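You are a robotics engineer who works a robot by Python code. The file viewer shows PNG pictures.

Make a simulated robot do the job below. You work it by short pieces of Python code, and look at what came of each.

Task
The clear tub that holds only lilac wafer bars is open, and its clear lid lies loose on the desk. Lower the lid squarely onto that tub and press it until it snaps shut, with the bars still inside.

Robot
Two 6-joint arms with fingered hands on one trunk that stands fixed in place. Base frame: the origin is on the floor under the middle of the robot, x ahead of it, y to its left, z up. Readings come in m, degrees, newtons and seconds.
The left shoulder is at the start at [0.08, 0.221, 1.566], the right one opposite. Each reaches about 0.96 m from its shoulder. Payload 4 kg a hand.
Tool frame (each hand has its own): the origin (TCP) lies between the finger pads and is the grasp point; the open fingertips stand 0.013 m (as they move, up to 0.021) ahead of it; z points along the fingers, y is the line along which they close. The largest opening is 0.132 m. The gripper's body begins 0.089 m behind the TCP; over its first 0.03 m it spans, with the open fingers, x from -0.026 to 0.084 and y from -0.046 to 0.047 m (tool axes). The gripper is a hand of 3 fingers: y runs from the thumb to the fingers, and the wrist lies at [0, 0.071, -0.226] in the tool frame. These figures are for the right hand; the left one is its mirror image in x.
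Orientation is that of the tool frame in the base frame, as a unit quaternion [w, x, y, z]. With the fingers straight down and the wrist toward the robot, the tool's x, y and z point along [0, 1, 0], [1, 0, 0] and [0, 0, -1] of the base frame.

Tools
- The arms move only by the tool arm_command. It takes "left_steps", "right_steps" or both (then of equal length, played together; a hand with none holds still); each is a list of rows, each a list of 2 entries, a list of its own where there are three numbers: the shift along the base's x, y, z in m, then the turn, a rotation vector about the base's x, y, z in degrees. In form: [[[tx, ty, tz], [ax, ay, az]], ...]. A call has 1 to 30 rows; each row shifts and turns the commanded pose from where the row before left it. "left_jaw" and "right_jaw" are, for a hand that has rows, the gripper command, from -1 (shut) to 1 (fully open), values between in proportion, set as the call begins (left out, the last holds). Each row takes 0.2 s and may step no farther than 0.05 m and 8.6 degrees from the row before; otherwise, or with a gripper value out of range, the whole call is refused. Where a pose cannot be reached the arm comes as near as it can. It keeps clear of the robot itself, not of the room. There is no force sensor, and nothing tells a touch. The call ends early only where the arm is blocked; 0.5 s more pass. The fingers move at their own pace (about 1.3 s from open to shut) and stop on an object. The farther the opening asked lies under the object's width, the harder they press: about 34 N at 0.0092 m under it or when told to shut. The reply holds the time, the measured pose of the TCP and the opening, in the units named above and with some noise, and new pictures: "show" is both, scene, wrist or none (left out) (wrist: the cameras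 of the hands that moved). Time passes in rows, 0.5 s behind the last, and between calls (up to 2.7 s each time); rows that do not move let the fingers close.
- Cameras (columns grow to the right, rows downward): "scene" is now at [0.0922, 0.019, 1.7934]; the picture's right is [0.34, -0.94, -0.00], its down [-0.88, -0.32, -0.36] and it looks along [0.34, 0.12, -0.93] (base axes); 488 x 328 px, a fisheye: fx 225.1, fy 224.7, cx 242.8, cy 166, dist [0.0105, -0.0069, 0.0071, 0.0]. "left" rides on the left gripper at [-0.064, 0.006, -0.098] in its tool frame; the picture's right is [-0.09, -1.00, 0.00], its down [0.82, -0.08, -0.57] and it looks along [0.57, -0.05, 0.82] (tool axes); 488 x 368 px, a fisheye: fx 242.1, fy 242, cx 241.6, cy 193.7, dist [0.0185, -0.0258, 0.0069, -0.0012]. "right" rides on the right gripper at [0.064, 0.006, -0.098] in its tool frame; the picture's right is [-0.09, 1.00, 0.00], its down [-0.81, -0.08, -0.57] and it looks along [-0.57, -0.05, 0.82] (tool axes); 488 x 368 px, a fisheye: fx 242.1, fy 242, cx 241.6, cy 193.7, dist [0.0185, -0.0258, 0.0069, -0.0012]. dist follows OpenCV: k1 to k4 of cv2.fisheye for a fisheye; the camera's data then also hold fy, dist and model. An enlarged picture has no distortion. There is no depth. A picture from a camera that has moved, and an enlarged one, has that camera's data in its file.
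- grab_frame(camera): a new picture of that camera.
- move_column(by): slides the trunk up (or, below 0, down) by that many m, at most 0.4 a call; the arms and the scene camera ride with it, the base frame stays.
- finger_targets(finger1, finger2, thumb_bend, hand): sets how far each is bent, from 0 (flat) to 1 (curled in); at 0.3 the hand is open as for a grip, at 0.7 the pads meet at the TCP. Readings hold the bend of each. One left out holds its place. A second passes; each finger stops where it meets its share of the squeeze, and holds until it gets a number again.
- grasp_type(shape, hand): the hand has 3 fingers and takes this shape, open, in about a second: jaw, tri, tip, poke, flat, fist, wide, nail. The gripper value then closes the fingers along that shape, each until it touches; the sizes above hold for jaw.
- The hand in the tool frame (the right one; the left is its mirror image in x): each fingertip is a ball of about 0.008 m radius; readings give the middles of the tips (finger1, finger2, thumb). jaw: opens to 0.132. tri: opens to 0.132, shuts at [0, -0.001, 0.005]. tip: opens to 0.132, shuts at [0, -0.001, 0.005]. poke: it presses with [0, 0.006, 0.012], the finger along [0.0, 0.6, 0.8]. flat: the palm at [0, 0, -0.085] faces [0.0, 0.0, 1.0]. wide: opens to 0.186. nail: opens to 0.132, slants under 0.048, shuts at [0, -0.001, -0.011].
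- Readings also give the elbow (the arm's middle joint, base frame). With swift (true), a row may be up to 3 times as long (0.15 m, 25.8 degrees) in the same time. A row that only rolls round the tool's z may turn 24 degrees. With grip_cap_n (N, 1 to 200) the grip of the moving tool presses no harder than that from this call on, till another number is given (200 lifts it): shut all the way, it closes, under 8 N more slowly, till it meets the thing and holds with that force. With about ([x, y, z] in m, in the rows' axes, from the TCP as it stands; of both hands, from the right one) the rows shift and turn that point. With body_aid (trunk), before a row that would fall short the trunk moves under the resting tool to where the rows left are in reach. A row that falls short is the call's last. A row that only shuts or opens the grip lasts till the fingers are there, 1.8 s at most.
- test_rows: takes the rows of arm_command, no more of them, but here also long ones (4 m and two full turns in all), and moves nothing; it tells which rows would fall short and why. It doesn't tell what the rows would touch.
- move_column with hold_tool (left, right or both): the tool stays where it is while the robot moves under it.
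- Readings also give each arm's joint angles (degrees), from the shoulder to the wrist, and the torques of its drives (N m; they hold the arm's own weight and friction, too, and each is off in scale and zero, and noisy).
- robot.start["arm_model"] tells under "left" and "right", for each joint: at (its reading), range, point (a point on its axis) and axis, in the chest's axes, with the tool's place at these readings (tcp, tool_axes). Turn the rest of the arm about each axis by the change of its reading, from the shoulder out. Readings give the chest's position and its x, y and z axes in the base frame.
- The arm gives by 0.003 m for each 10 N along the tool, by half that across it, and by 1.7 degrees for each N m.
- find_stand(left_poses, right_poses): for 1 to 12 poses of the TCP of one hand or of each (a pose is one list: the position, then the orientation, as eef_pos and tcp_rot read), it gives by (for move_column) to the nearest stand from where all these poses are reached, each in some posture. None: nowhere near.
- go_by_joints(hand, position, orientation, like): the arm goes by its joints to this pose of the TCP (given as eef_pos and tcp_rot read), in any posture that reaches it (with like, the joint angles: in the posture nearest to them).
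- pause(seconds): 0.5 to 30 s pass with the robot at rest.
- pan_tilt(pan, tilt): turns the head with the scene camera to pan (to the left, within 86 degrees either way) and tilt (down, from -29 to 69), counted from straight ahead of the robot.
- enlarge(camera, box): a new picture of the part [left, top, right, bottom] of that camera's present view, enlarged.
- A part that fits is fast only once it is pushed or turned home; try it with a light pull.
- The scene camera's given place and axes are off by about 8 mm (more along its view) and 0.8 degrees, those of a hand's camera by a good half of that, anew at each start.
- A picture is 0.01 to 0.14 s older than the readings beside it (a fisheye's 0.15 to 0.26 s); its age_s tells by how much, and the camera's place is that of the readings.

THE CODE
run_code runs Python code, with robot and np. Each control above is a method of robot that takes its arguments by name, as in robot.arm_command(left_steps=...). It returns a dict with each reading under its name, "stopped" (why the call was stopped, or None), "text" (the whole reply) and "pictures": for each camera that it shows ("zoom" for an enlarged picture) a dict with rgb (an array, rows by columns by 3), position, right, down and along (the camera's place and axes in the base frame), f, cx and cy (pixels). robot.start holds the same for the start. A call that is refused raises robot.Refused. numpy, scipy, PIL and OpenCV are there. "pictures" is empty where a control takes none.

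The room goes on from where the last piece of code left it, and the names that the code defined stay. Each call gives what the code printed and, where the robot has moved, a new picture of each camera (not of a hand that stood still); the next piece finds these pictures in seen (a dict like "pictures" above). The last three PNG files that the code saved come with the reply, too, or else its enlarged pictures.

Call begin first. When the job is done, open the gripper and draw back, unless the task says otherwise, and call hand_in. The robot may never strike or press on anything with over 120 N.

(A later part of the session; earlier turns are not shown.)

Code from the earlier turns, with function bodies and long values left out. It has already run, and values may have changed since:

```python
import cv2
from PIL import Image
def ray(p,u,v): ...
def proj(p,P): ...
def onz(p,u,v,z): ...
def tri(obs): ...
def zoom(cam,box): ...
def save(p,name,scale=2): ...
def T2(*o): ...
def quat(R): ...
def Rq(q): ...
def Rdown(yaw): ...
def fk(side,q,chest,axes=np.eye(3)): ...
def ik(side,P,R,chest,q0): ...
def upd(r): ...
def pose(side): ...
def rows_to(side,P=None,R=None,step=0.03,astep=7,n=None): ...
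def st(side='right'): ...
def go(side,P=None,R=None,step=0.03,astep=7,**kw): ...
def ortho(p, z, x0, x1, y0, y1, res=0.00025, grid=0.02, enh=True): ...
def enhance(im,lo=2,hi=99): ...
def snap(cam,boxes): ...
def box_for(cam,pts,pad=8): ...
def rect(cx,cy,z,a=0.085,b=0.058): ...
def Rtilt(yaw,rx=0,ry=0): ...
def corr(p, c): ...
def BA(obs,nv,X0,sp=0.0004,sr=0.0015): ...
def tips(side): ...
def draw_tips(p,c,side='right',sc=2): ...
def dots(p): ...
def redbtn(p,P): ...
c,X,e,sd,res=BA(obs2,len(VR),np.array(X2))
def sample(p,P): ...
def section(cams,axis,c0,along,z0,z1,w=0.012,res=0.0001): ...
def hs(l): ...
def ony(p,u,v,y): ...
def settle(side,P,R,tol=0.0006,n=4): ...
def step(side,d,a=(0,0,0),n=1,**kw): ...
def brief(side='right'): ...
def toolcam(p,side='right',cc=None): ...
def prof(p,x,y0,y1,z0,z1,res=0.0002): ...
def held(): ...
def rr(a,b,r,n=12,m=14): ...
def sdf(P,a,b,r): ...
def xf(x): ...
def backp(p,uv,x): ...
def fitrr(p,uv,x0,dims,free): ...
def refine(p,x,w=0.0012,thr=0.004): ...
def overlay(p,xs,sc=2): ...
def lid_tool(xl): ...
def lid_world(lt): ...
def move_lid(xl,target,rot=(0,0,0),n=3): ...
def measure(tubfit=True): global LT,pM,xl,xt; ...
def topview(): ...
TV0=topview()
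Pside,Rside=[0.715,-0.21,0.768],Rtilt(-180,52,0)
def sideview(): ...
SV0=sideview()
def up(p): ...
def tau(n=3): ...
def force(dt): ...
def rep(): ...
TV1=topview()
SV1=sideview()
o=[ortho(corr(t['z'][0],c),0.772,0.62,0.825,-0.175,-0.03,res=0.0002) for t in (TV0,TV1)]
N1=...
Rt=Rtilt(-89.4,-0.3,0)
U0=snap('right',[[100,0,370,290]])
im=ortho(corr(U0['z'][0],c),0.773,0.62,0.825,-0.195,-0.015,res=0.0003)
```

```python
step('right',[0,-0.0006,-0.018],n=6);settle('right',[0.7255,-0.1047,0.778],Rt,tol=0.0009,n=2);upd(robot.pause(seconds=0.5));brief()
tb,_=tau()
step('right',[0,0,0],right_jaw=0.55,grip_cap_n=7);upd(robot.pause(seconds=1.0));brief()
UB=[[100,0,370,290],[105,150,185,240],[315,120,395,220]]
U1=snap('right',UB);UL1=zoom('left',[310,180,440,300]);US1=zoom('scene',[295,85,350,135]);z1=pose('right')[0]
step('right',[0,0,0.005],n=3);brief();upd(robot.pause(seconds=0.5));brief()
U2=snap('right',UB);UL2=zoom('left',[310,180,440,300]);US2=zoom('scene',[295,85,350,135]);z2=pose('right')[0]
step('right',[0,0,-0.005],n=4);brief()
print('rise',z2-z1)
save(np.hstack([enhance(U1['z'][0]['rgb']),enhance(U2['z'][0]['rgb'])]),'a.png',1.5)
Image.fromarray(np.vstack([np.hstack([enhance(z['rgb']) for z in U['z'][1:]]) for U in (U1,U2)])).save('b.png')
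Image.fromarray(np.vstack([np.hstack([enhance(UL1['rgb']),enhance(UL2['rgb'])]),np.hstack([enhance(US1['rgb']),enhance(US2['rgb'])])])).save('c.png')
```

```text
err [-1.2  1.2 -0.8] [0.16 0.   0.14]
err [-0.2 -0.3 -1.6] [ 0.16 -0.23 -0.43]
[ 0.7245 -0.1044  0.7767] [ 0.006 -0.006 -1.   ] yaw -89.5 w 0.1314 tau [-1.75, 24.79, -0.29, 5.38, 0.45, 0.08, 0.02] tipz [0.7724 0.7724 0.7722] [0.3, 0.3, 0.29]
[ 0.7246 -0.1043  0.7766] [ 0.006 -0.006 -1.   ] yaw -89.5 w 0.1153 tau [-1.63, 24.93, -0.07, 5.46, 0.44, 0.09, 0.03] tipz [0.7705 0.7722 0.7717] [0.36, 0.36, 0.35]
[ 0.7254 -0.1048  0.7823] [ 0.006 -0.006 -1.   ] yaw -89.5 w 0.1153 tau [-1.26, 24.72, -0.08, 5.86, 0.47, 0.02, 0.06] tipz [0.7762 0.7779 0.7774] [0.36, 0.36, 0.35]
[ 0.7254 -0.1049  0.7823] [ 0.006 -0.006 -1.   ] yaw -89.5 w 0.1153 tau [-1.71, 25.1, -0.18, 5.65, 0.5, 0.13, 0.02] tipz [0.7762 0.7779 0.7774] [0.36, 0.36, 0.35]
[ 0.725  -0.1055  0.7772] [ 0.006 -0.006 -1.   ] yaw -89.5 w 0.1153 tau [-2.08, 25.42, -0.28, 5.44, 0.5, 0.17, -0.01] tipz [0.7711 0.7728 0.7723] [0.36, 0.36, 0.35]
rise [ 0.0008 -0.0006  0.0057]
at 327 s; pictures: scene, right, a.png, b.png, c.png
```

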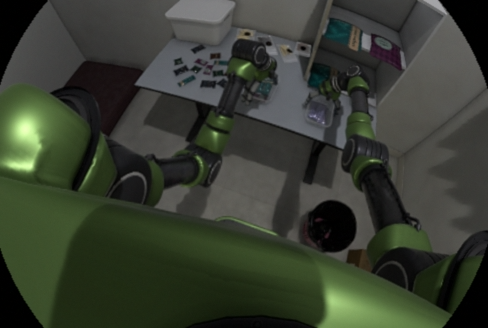

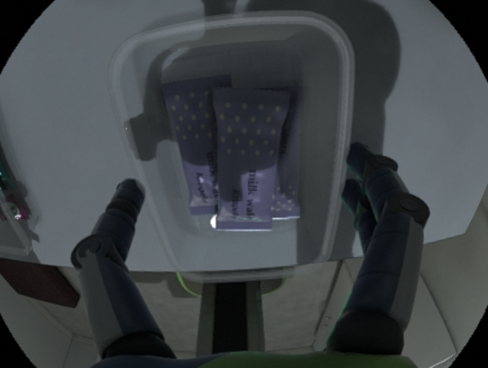

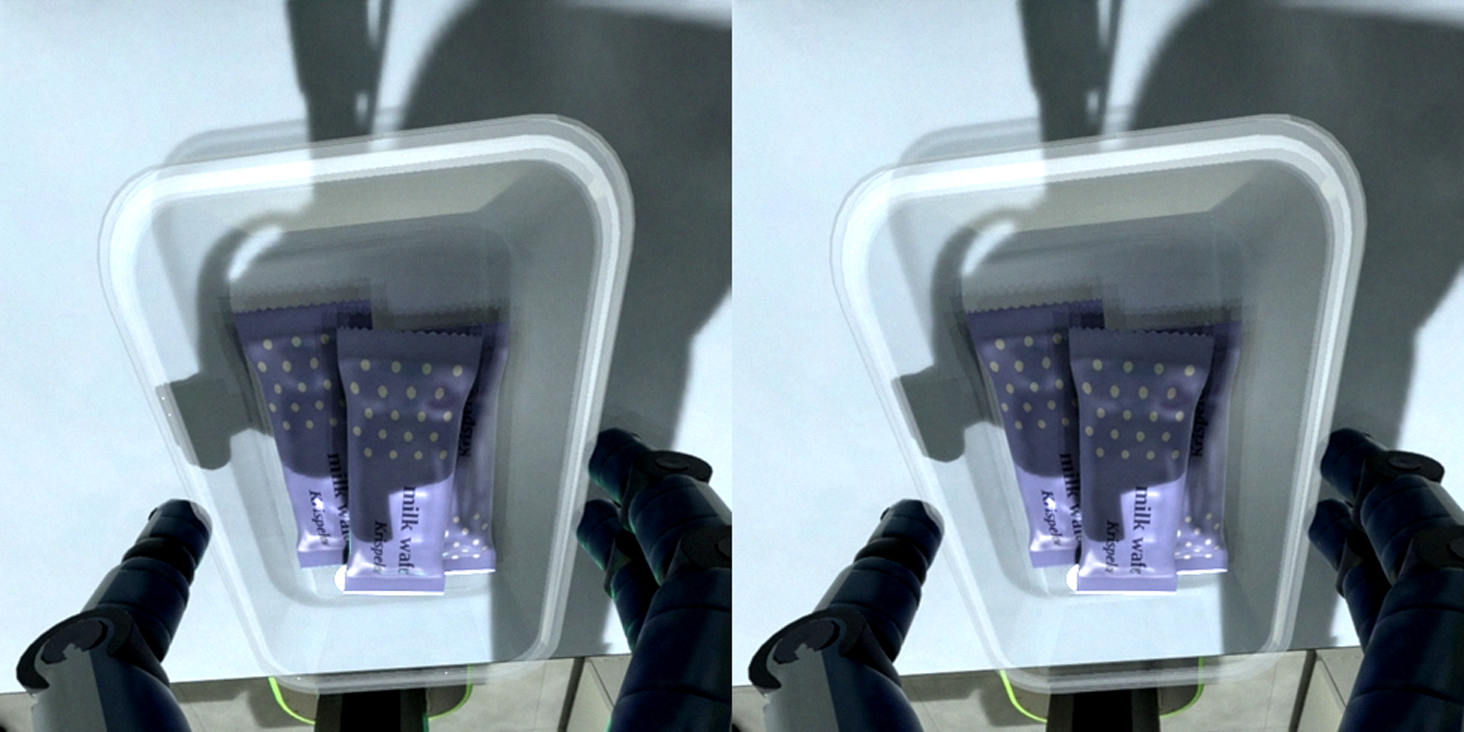

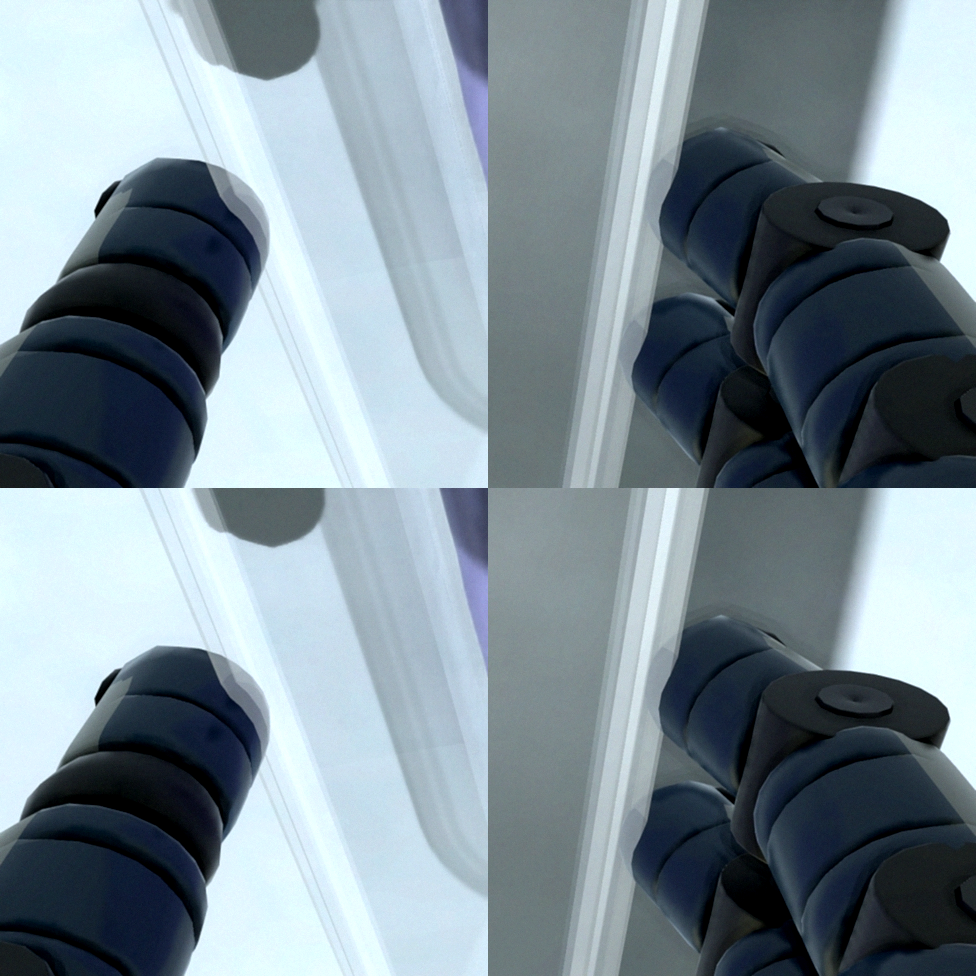

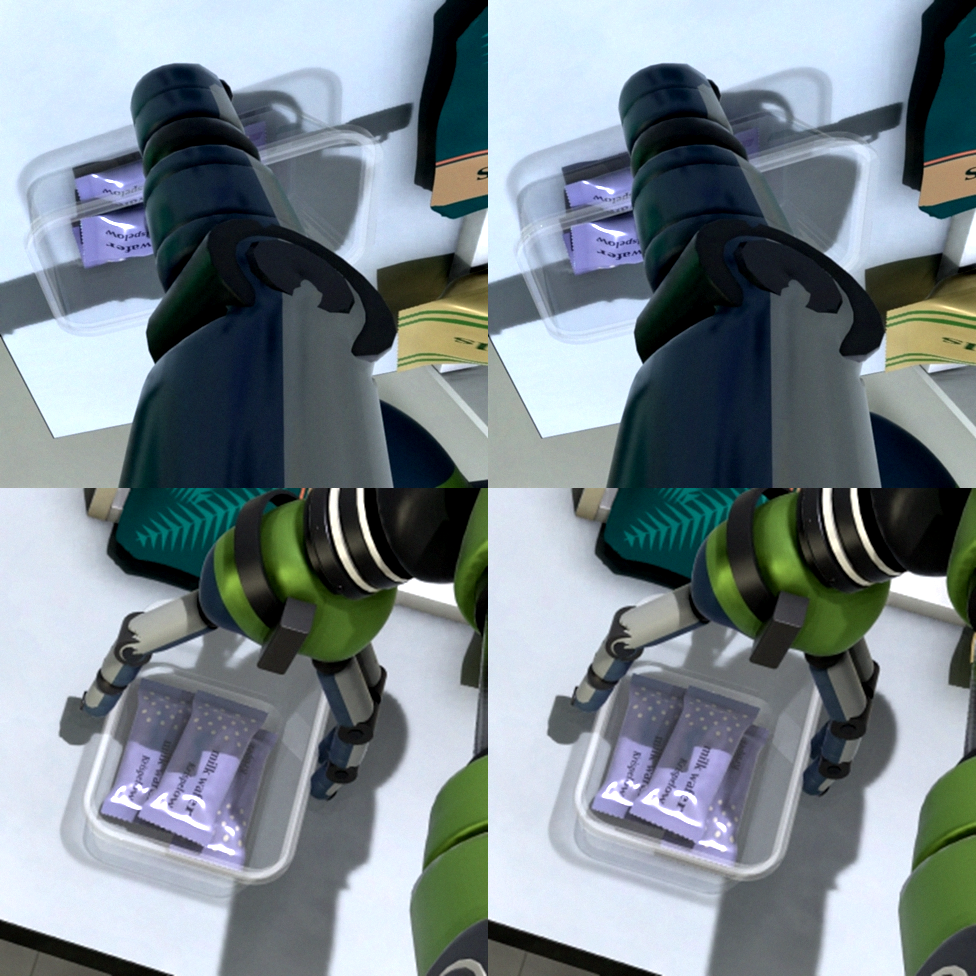

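```python
step('right',[0,0,-0.001]);brief()
step('right',[0,0,0],right_jaw=1);upd(robot.pause(seconds=0.5));brief()
settle('right',[0.7255,-0.1047,0.7805],Rt,tol=0.0008,n=3);upd(robot.pause(seconds=0.5));brief()
step('right',[0,0,0],right_jaw=0.68,grip_cap_n=7);upd(robot.pause(seconds=1.0));brief()
U1=snap('right',UB);US1=zoom('scene',[295,85,350,135]);z1=pose('right')[0]
step('right',[0,0,0.004],n=3);brief()
U2=snap('right',UB);US2=zoom('scene',[295,85,350,135]);z2=pose('right')[0]
step('right',[0,0,-0.0045],n=3);brief()
print('rise',z2-z1)
save(np.hstack([enhance(U1['z'][0]['rgb']),enhance(U2['z'][0]['rgb'])]),'a.png',1.5)
Image.fromarray(np.vstack([np.hstack([enhance(z['rgb']) for z in U['z'][1:]]) for U in (U1,U2)])).save('b.png')
Image.fromarray(np.hstack([enhance(US1['rgb']),enhance(US2['rgb'])])).save('c.png')
# bar dots in the hand picture: shift if the tub stayed on the desk vs. measured
d1,d2=dots(U1['z'][0]),dots(U2['z'][0]);q1,q2=corr(U1['z'][0],c),corr(U2['z'][0],c)
sel=[d for d in d1 if 165<d[0]<315 and 222<d[1]<310]
m=[d2[np.linalg.norm(d2-d,axis=1).argmin()]-d for d in sel];print('measured shift',np.median(m,0),len(m))
print('if left on desk',np.mean([proj(q2,onz(q1,*d,0.752))[0]-d for d in sel],0))
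```

```text
[ 0.7254 -0.1054  0.7767] [ 0.006 -0.006 -1.   ] yaw -89.5 w 0.1153 tau [-1.25, 25.51, -0.34, 5.59, 0.55, 0.14, -0.02] tipz [0.7706 0.7723 0.7718] [0.36, 0.36, 0.35]
[ 0.7245 -0.1048  0.7772] [ 0.006 -0.006 -1.   ] yaw -89.5 w 0.1321 tau [-1.89, 24.77, -0.23, 5.32, 0.44, 0.08, 0.01] tipz [0.7718 0.7721 0.7713] [0.3, 0.3, 0.24]
err [1.  0.1 3.4] [0.04 0.35 0.14]
err [-0.7 -1.   0.7] [0.04 0.35 0.14]
err [0.2 1.4 0.3] [-0.3  -0.23 -0.32]
[ 0.7253 -0.1061  0.7802] [-0.004 -0.    -1.   ] yaw -89.1 w 0.1321 tau [-1.68, 24.91, -0.2, 5.4, 0.44, 0.06, 0.03] tipz [0.7743 0.7747 0.7747] [0.3, 0.3, 0.24]
[ 0.7253 -0.1061  0.7803] [-0.004 -0.    -1.   ] yaw -89.1 w 0.116 tau [-1.69, 24.56, -0.35, 5.34, 0.43, 0.07, 0.03] tipz [0.7733 0.7734 0.7754] [0.35, 0.35, 0.35]
[ 0.7252 -0.1055  0.7842] [-0.004 -0.002 -1.   ] yaw -89.1 w 0.1161 tau [-1.94, 25.53, -0.25, 5.79, 0.48, 0.03, 0.08] tipz [0.7774 0.7775 0.7792] [0.35, 0.35, 0.35]
[ 0.7249 -0.1034  0.7798] [-0.004 -0.    -1.   ] yaw -89.1 w 0.1161 tau [-1.42, 25.05, -0.18, 5.18, 0.45, 0.19, -0.03] tipz [0.7728 0.7729 0.7749] [0.35, 0.35, 0.35]
rise [-1.0e-04  6.0e-04  3.9e-03]
measured shift [-0.05916365 -0.76743869] 37
if left on desk [ 0.68013383 -3.73923664]
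at 340 s; pictures: scene, a.png, b.png, c.png
```

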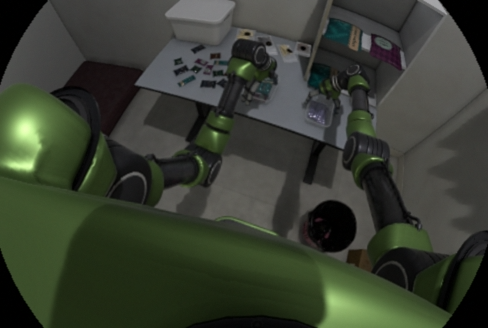

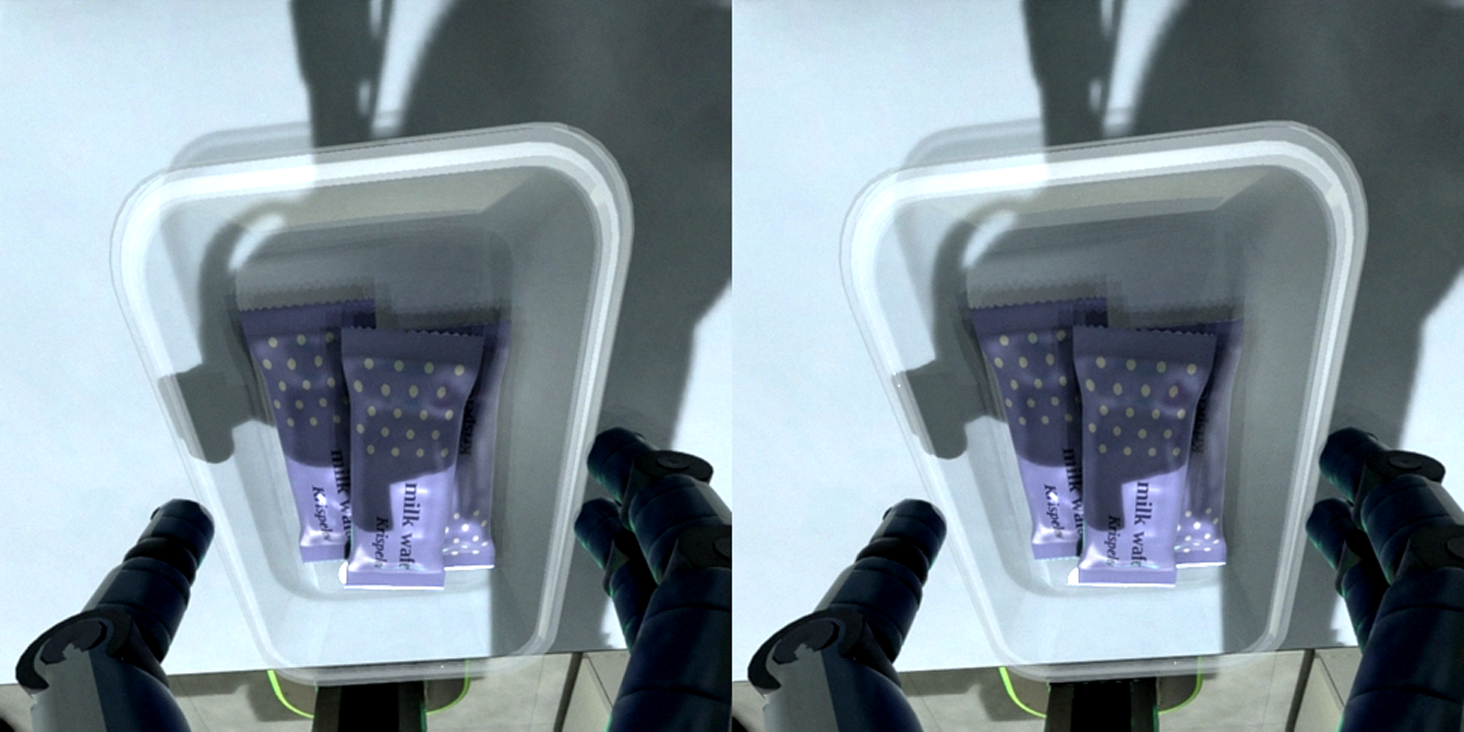

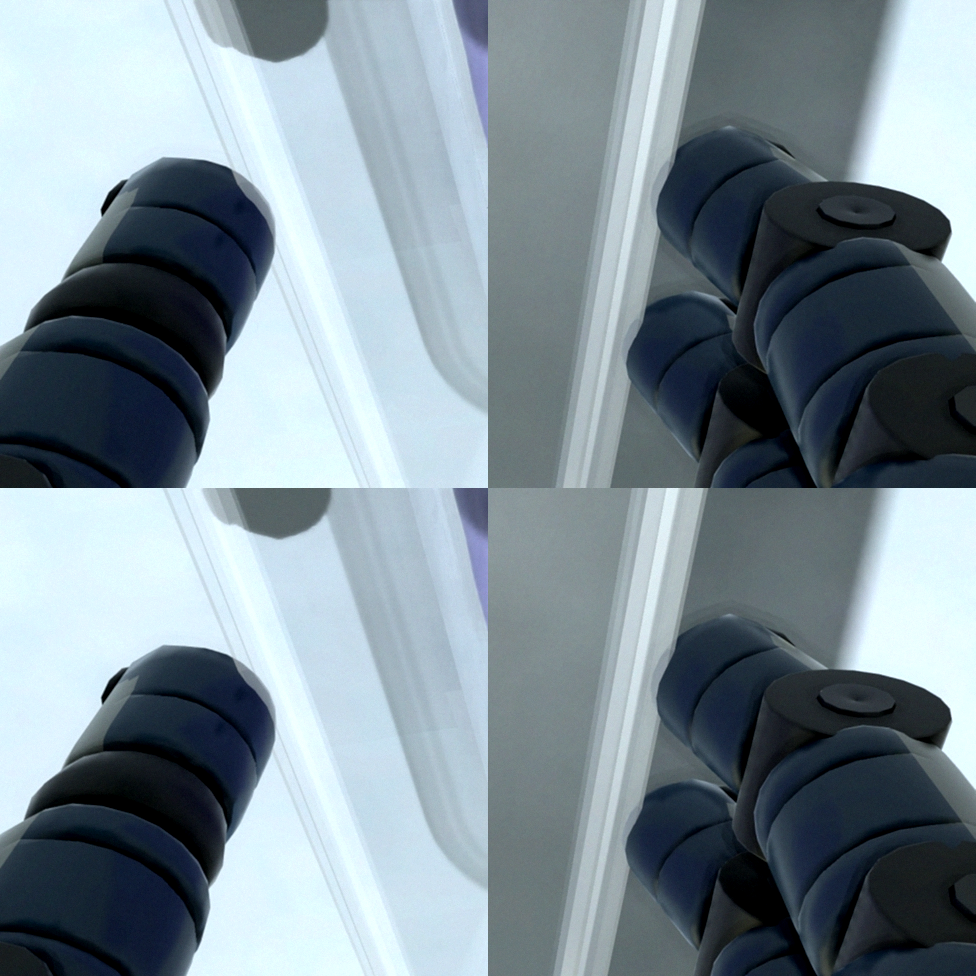

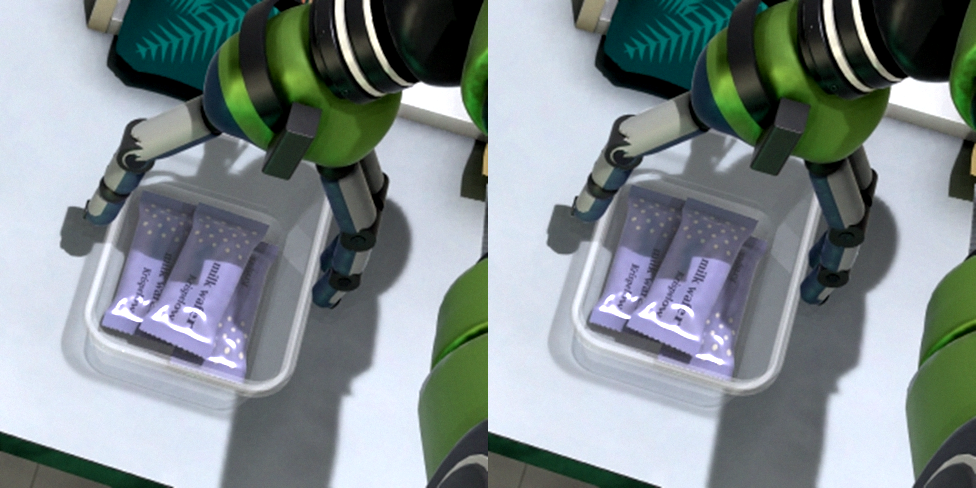

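```python
step('right',[0,0,0],right_jaw=1);upd(robot.pause(seconds=0.6));brief()
step('right',[0,0,0.05],n=8);brief()
TV2=topview()
go('right',[0.60,-0.28,0.89],Rtilt(-110,0,-15));upd(robot.pause(seconds=2.0));st('left')
E=zoom('scene',[130,0,400,160])
Image.fromarray(ortho(corr(TV2['z'][0],c),0.772,0.62,0.825,-0.175,-0.03,res=0.0003)).save('a.png')
save(E,'b.png');save(enhance(zoom('scene',[290,50,380,140])['rgb']),'c.png')
```

```text
[ 0.725  -0.1035  0.7794] [-0.004 -0.    -1.   ] yaw -89.1 w 0.1319 tau [-1.69, 24.98, -0.25, 5.3, 0.44, 0.07, 0.04] tipz [0.774  0.7742 0.7748] [0.3, 0.3, 0.29]
[ 0.7246 -0.105   0.8293] [-0.002 -0.01  -1.   ] yaw -89.7 w 0.1319 tau [-1.9, 24.09, -0.22, 5.34, 0.45, 0.24, -0.02] tipz [0.8247 0.8249 0.824 ] [0.3, 0.3, 0.29]
right t 345.3 pos [ 0.7196 -0.0941  0.8504] yaw -89.73 z [ 0.42   0.005 -0.908] w 0.1319 q [-5.8, 28.3, 0.0, 82.3, 37.9, -83.4, 91.2] tau [-1.68, 19.91, -0.32, 5.74, 0.45, 0.47, 0.0] chest [0.0036, 0.0002, 1.2836]
right t 348.5 pos [ 0.6004 -0.2817  0.8883] yaw -109.58 z [ 0.261 -0.002 -0.965] w 0.1319 q [16.0, 17.6, 0.0, 107.1, 45.0, -101.4, 107.6] tau [-2.22, 16.69, -0.22, 4.83, 0.32, 0.57, 0.04] chest [0.0034, -0.0009, 1.2841]
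left t 350.5 pos [0.6188 0.1396 0.88  ] yaw 150.0 z [-0.001  0.002 -1.   ] w 0.132 q [-5.5, 21.4, 0.0, 102.3, 15.4, -86.4, 159.7] tau [-1.2, 17.03, -0.72, 5.73, 0.4, 0.33, -0.16] chest [0.0034, -0.0009, 1.2841]
at 351 s; pictures: scene, right, a.png, b.png, c.png
```

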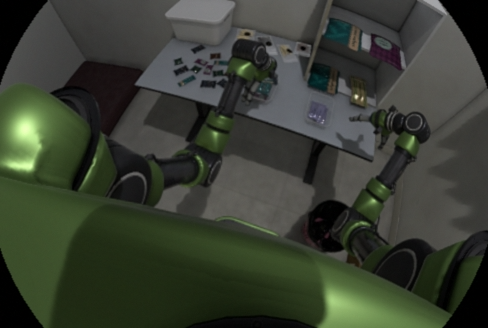

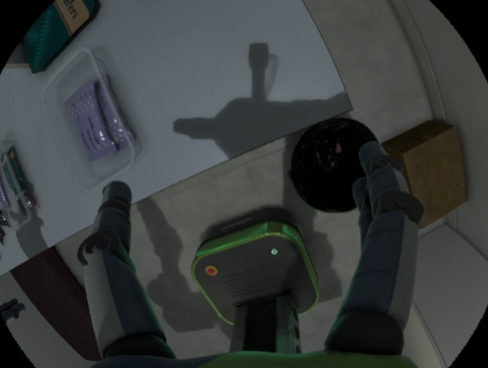

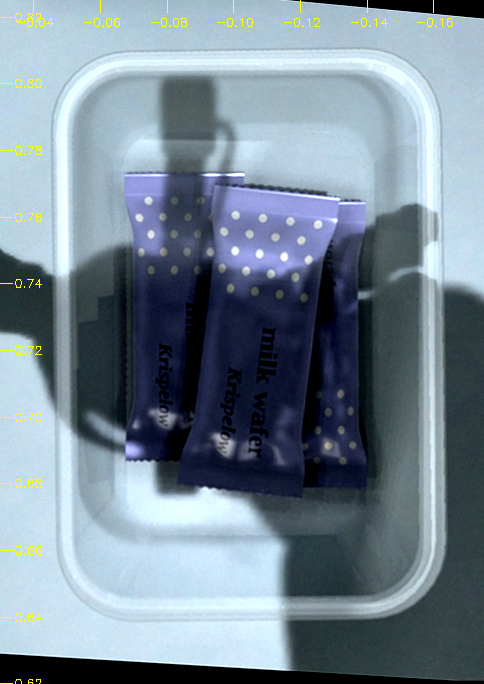

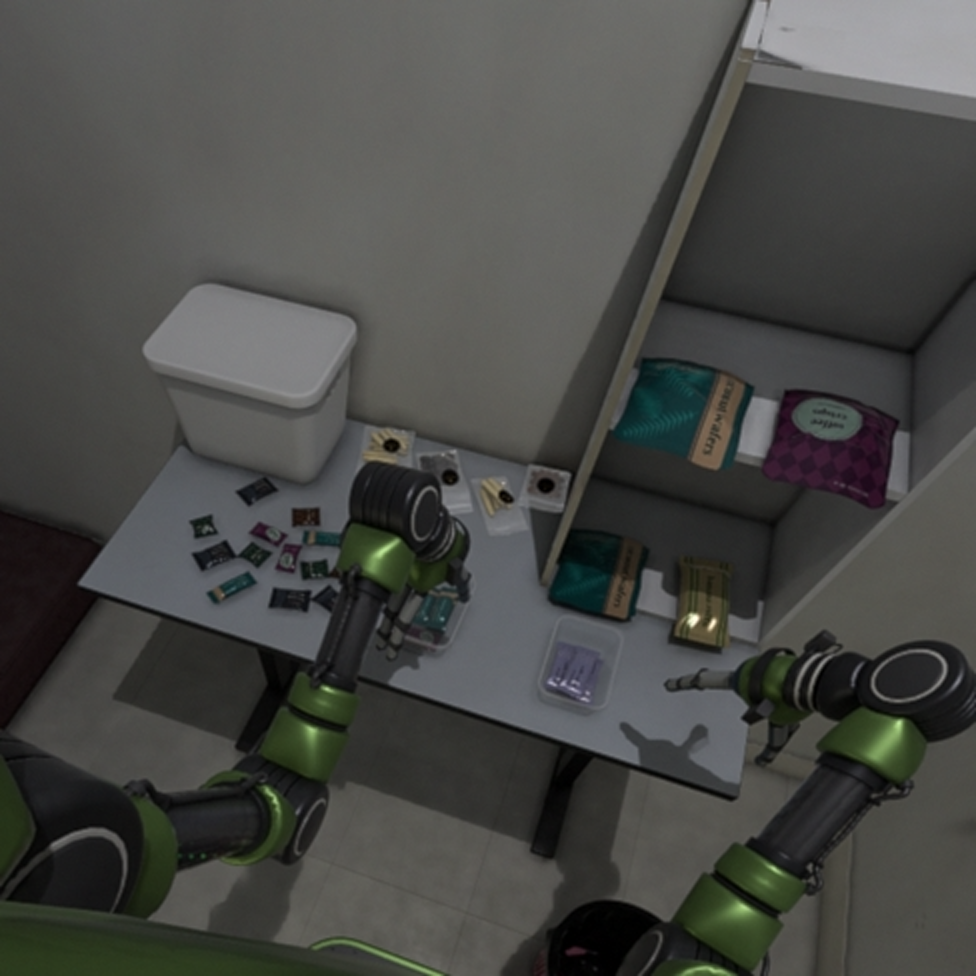

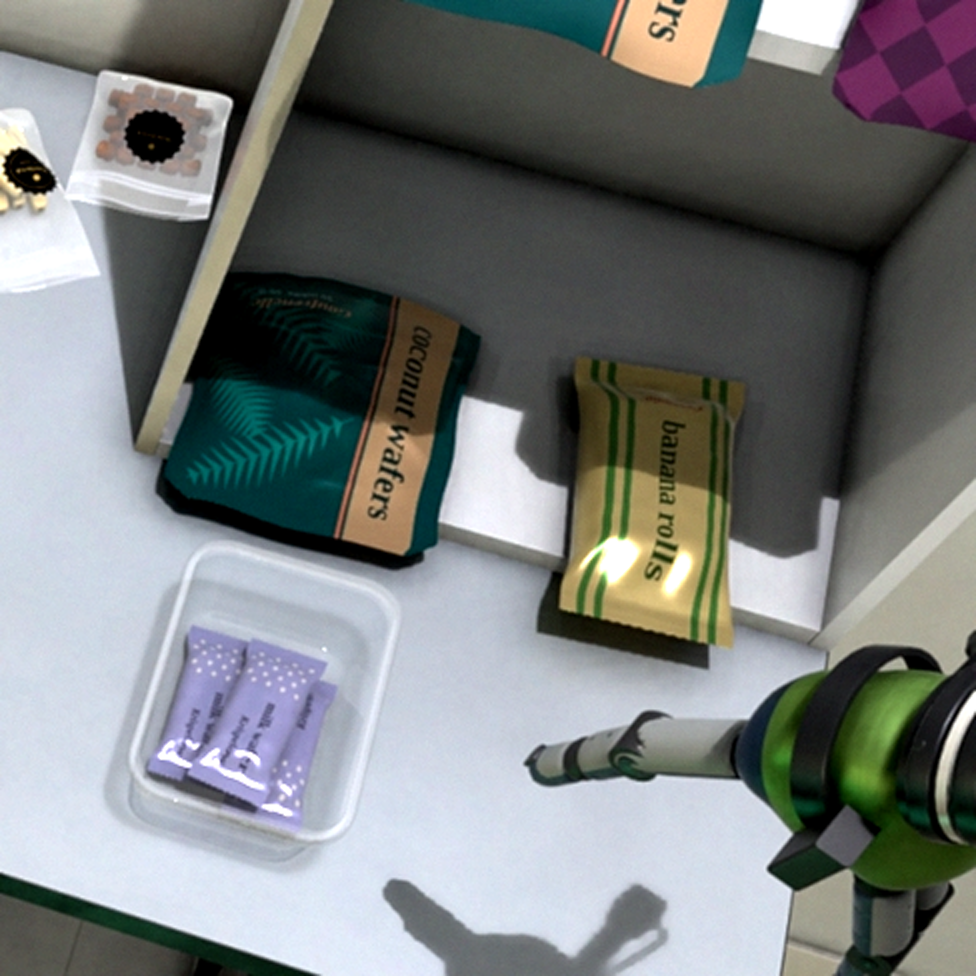

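Request:
hand_in()

```text
Handed in.
```

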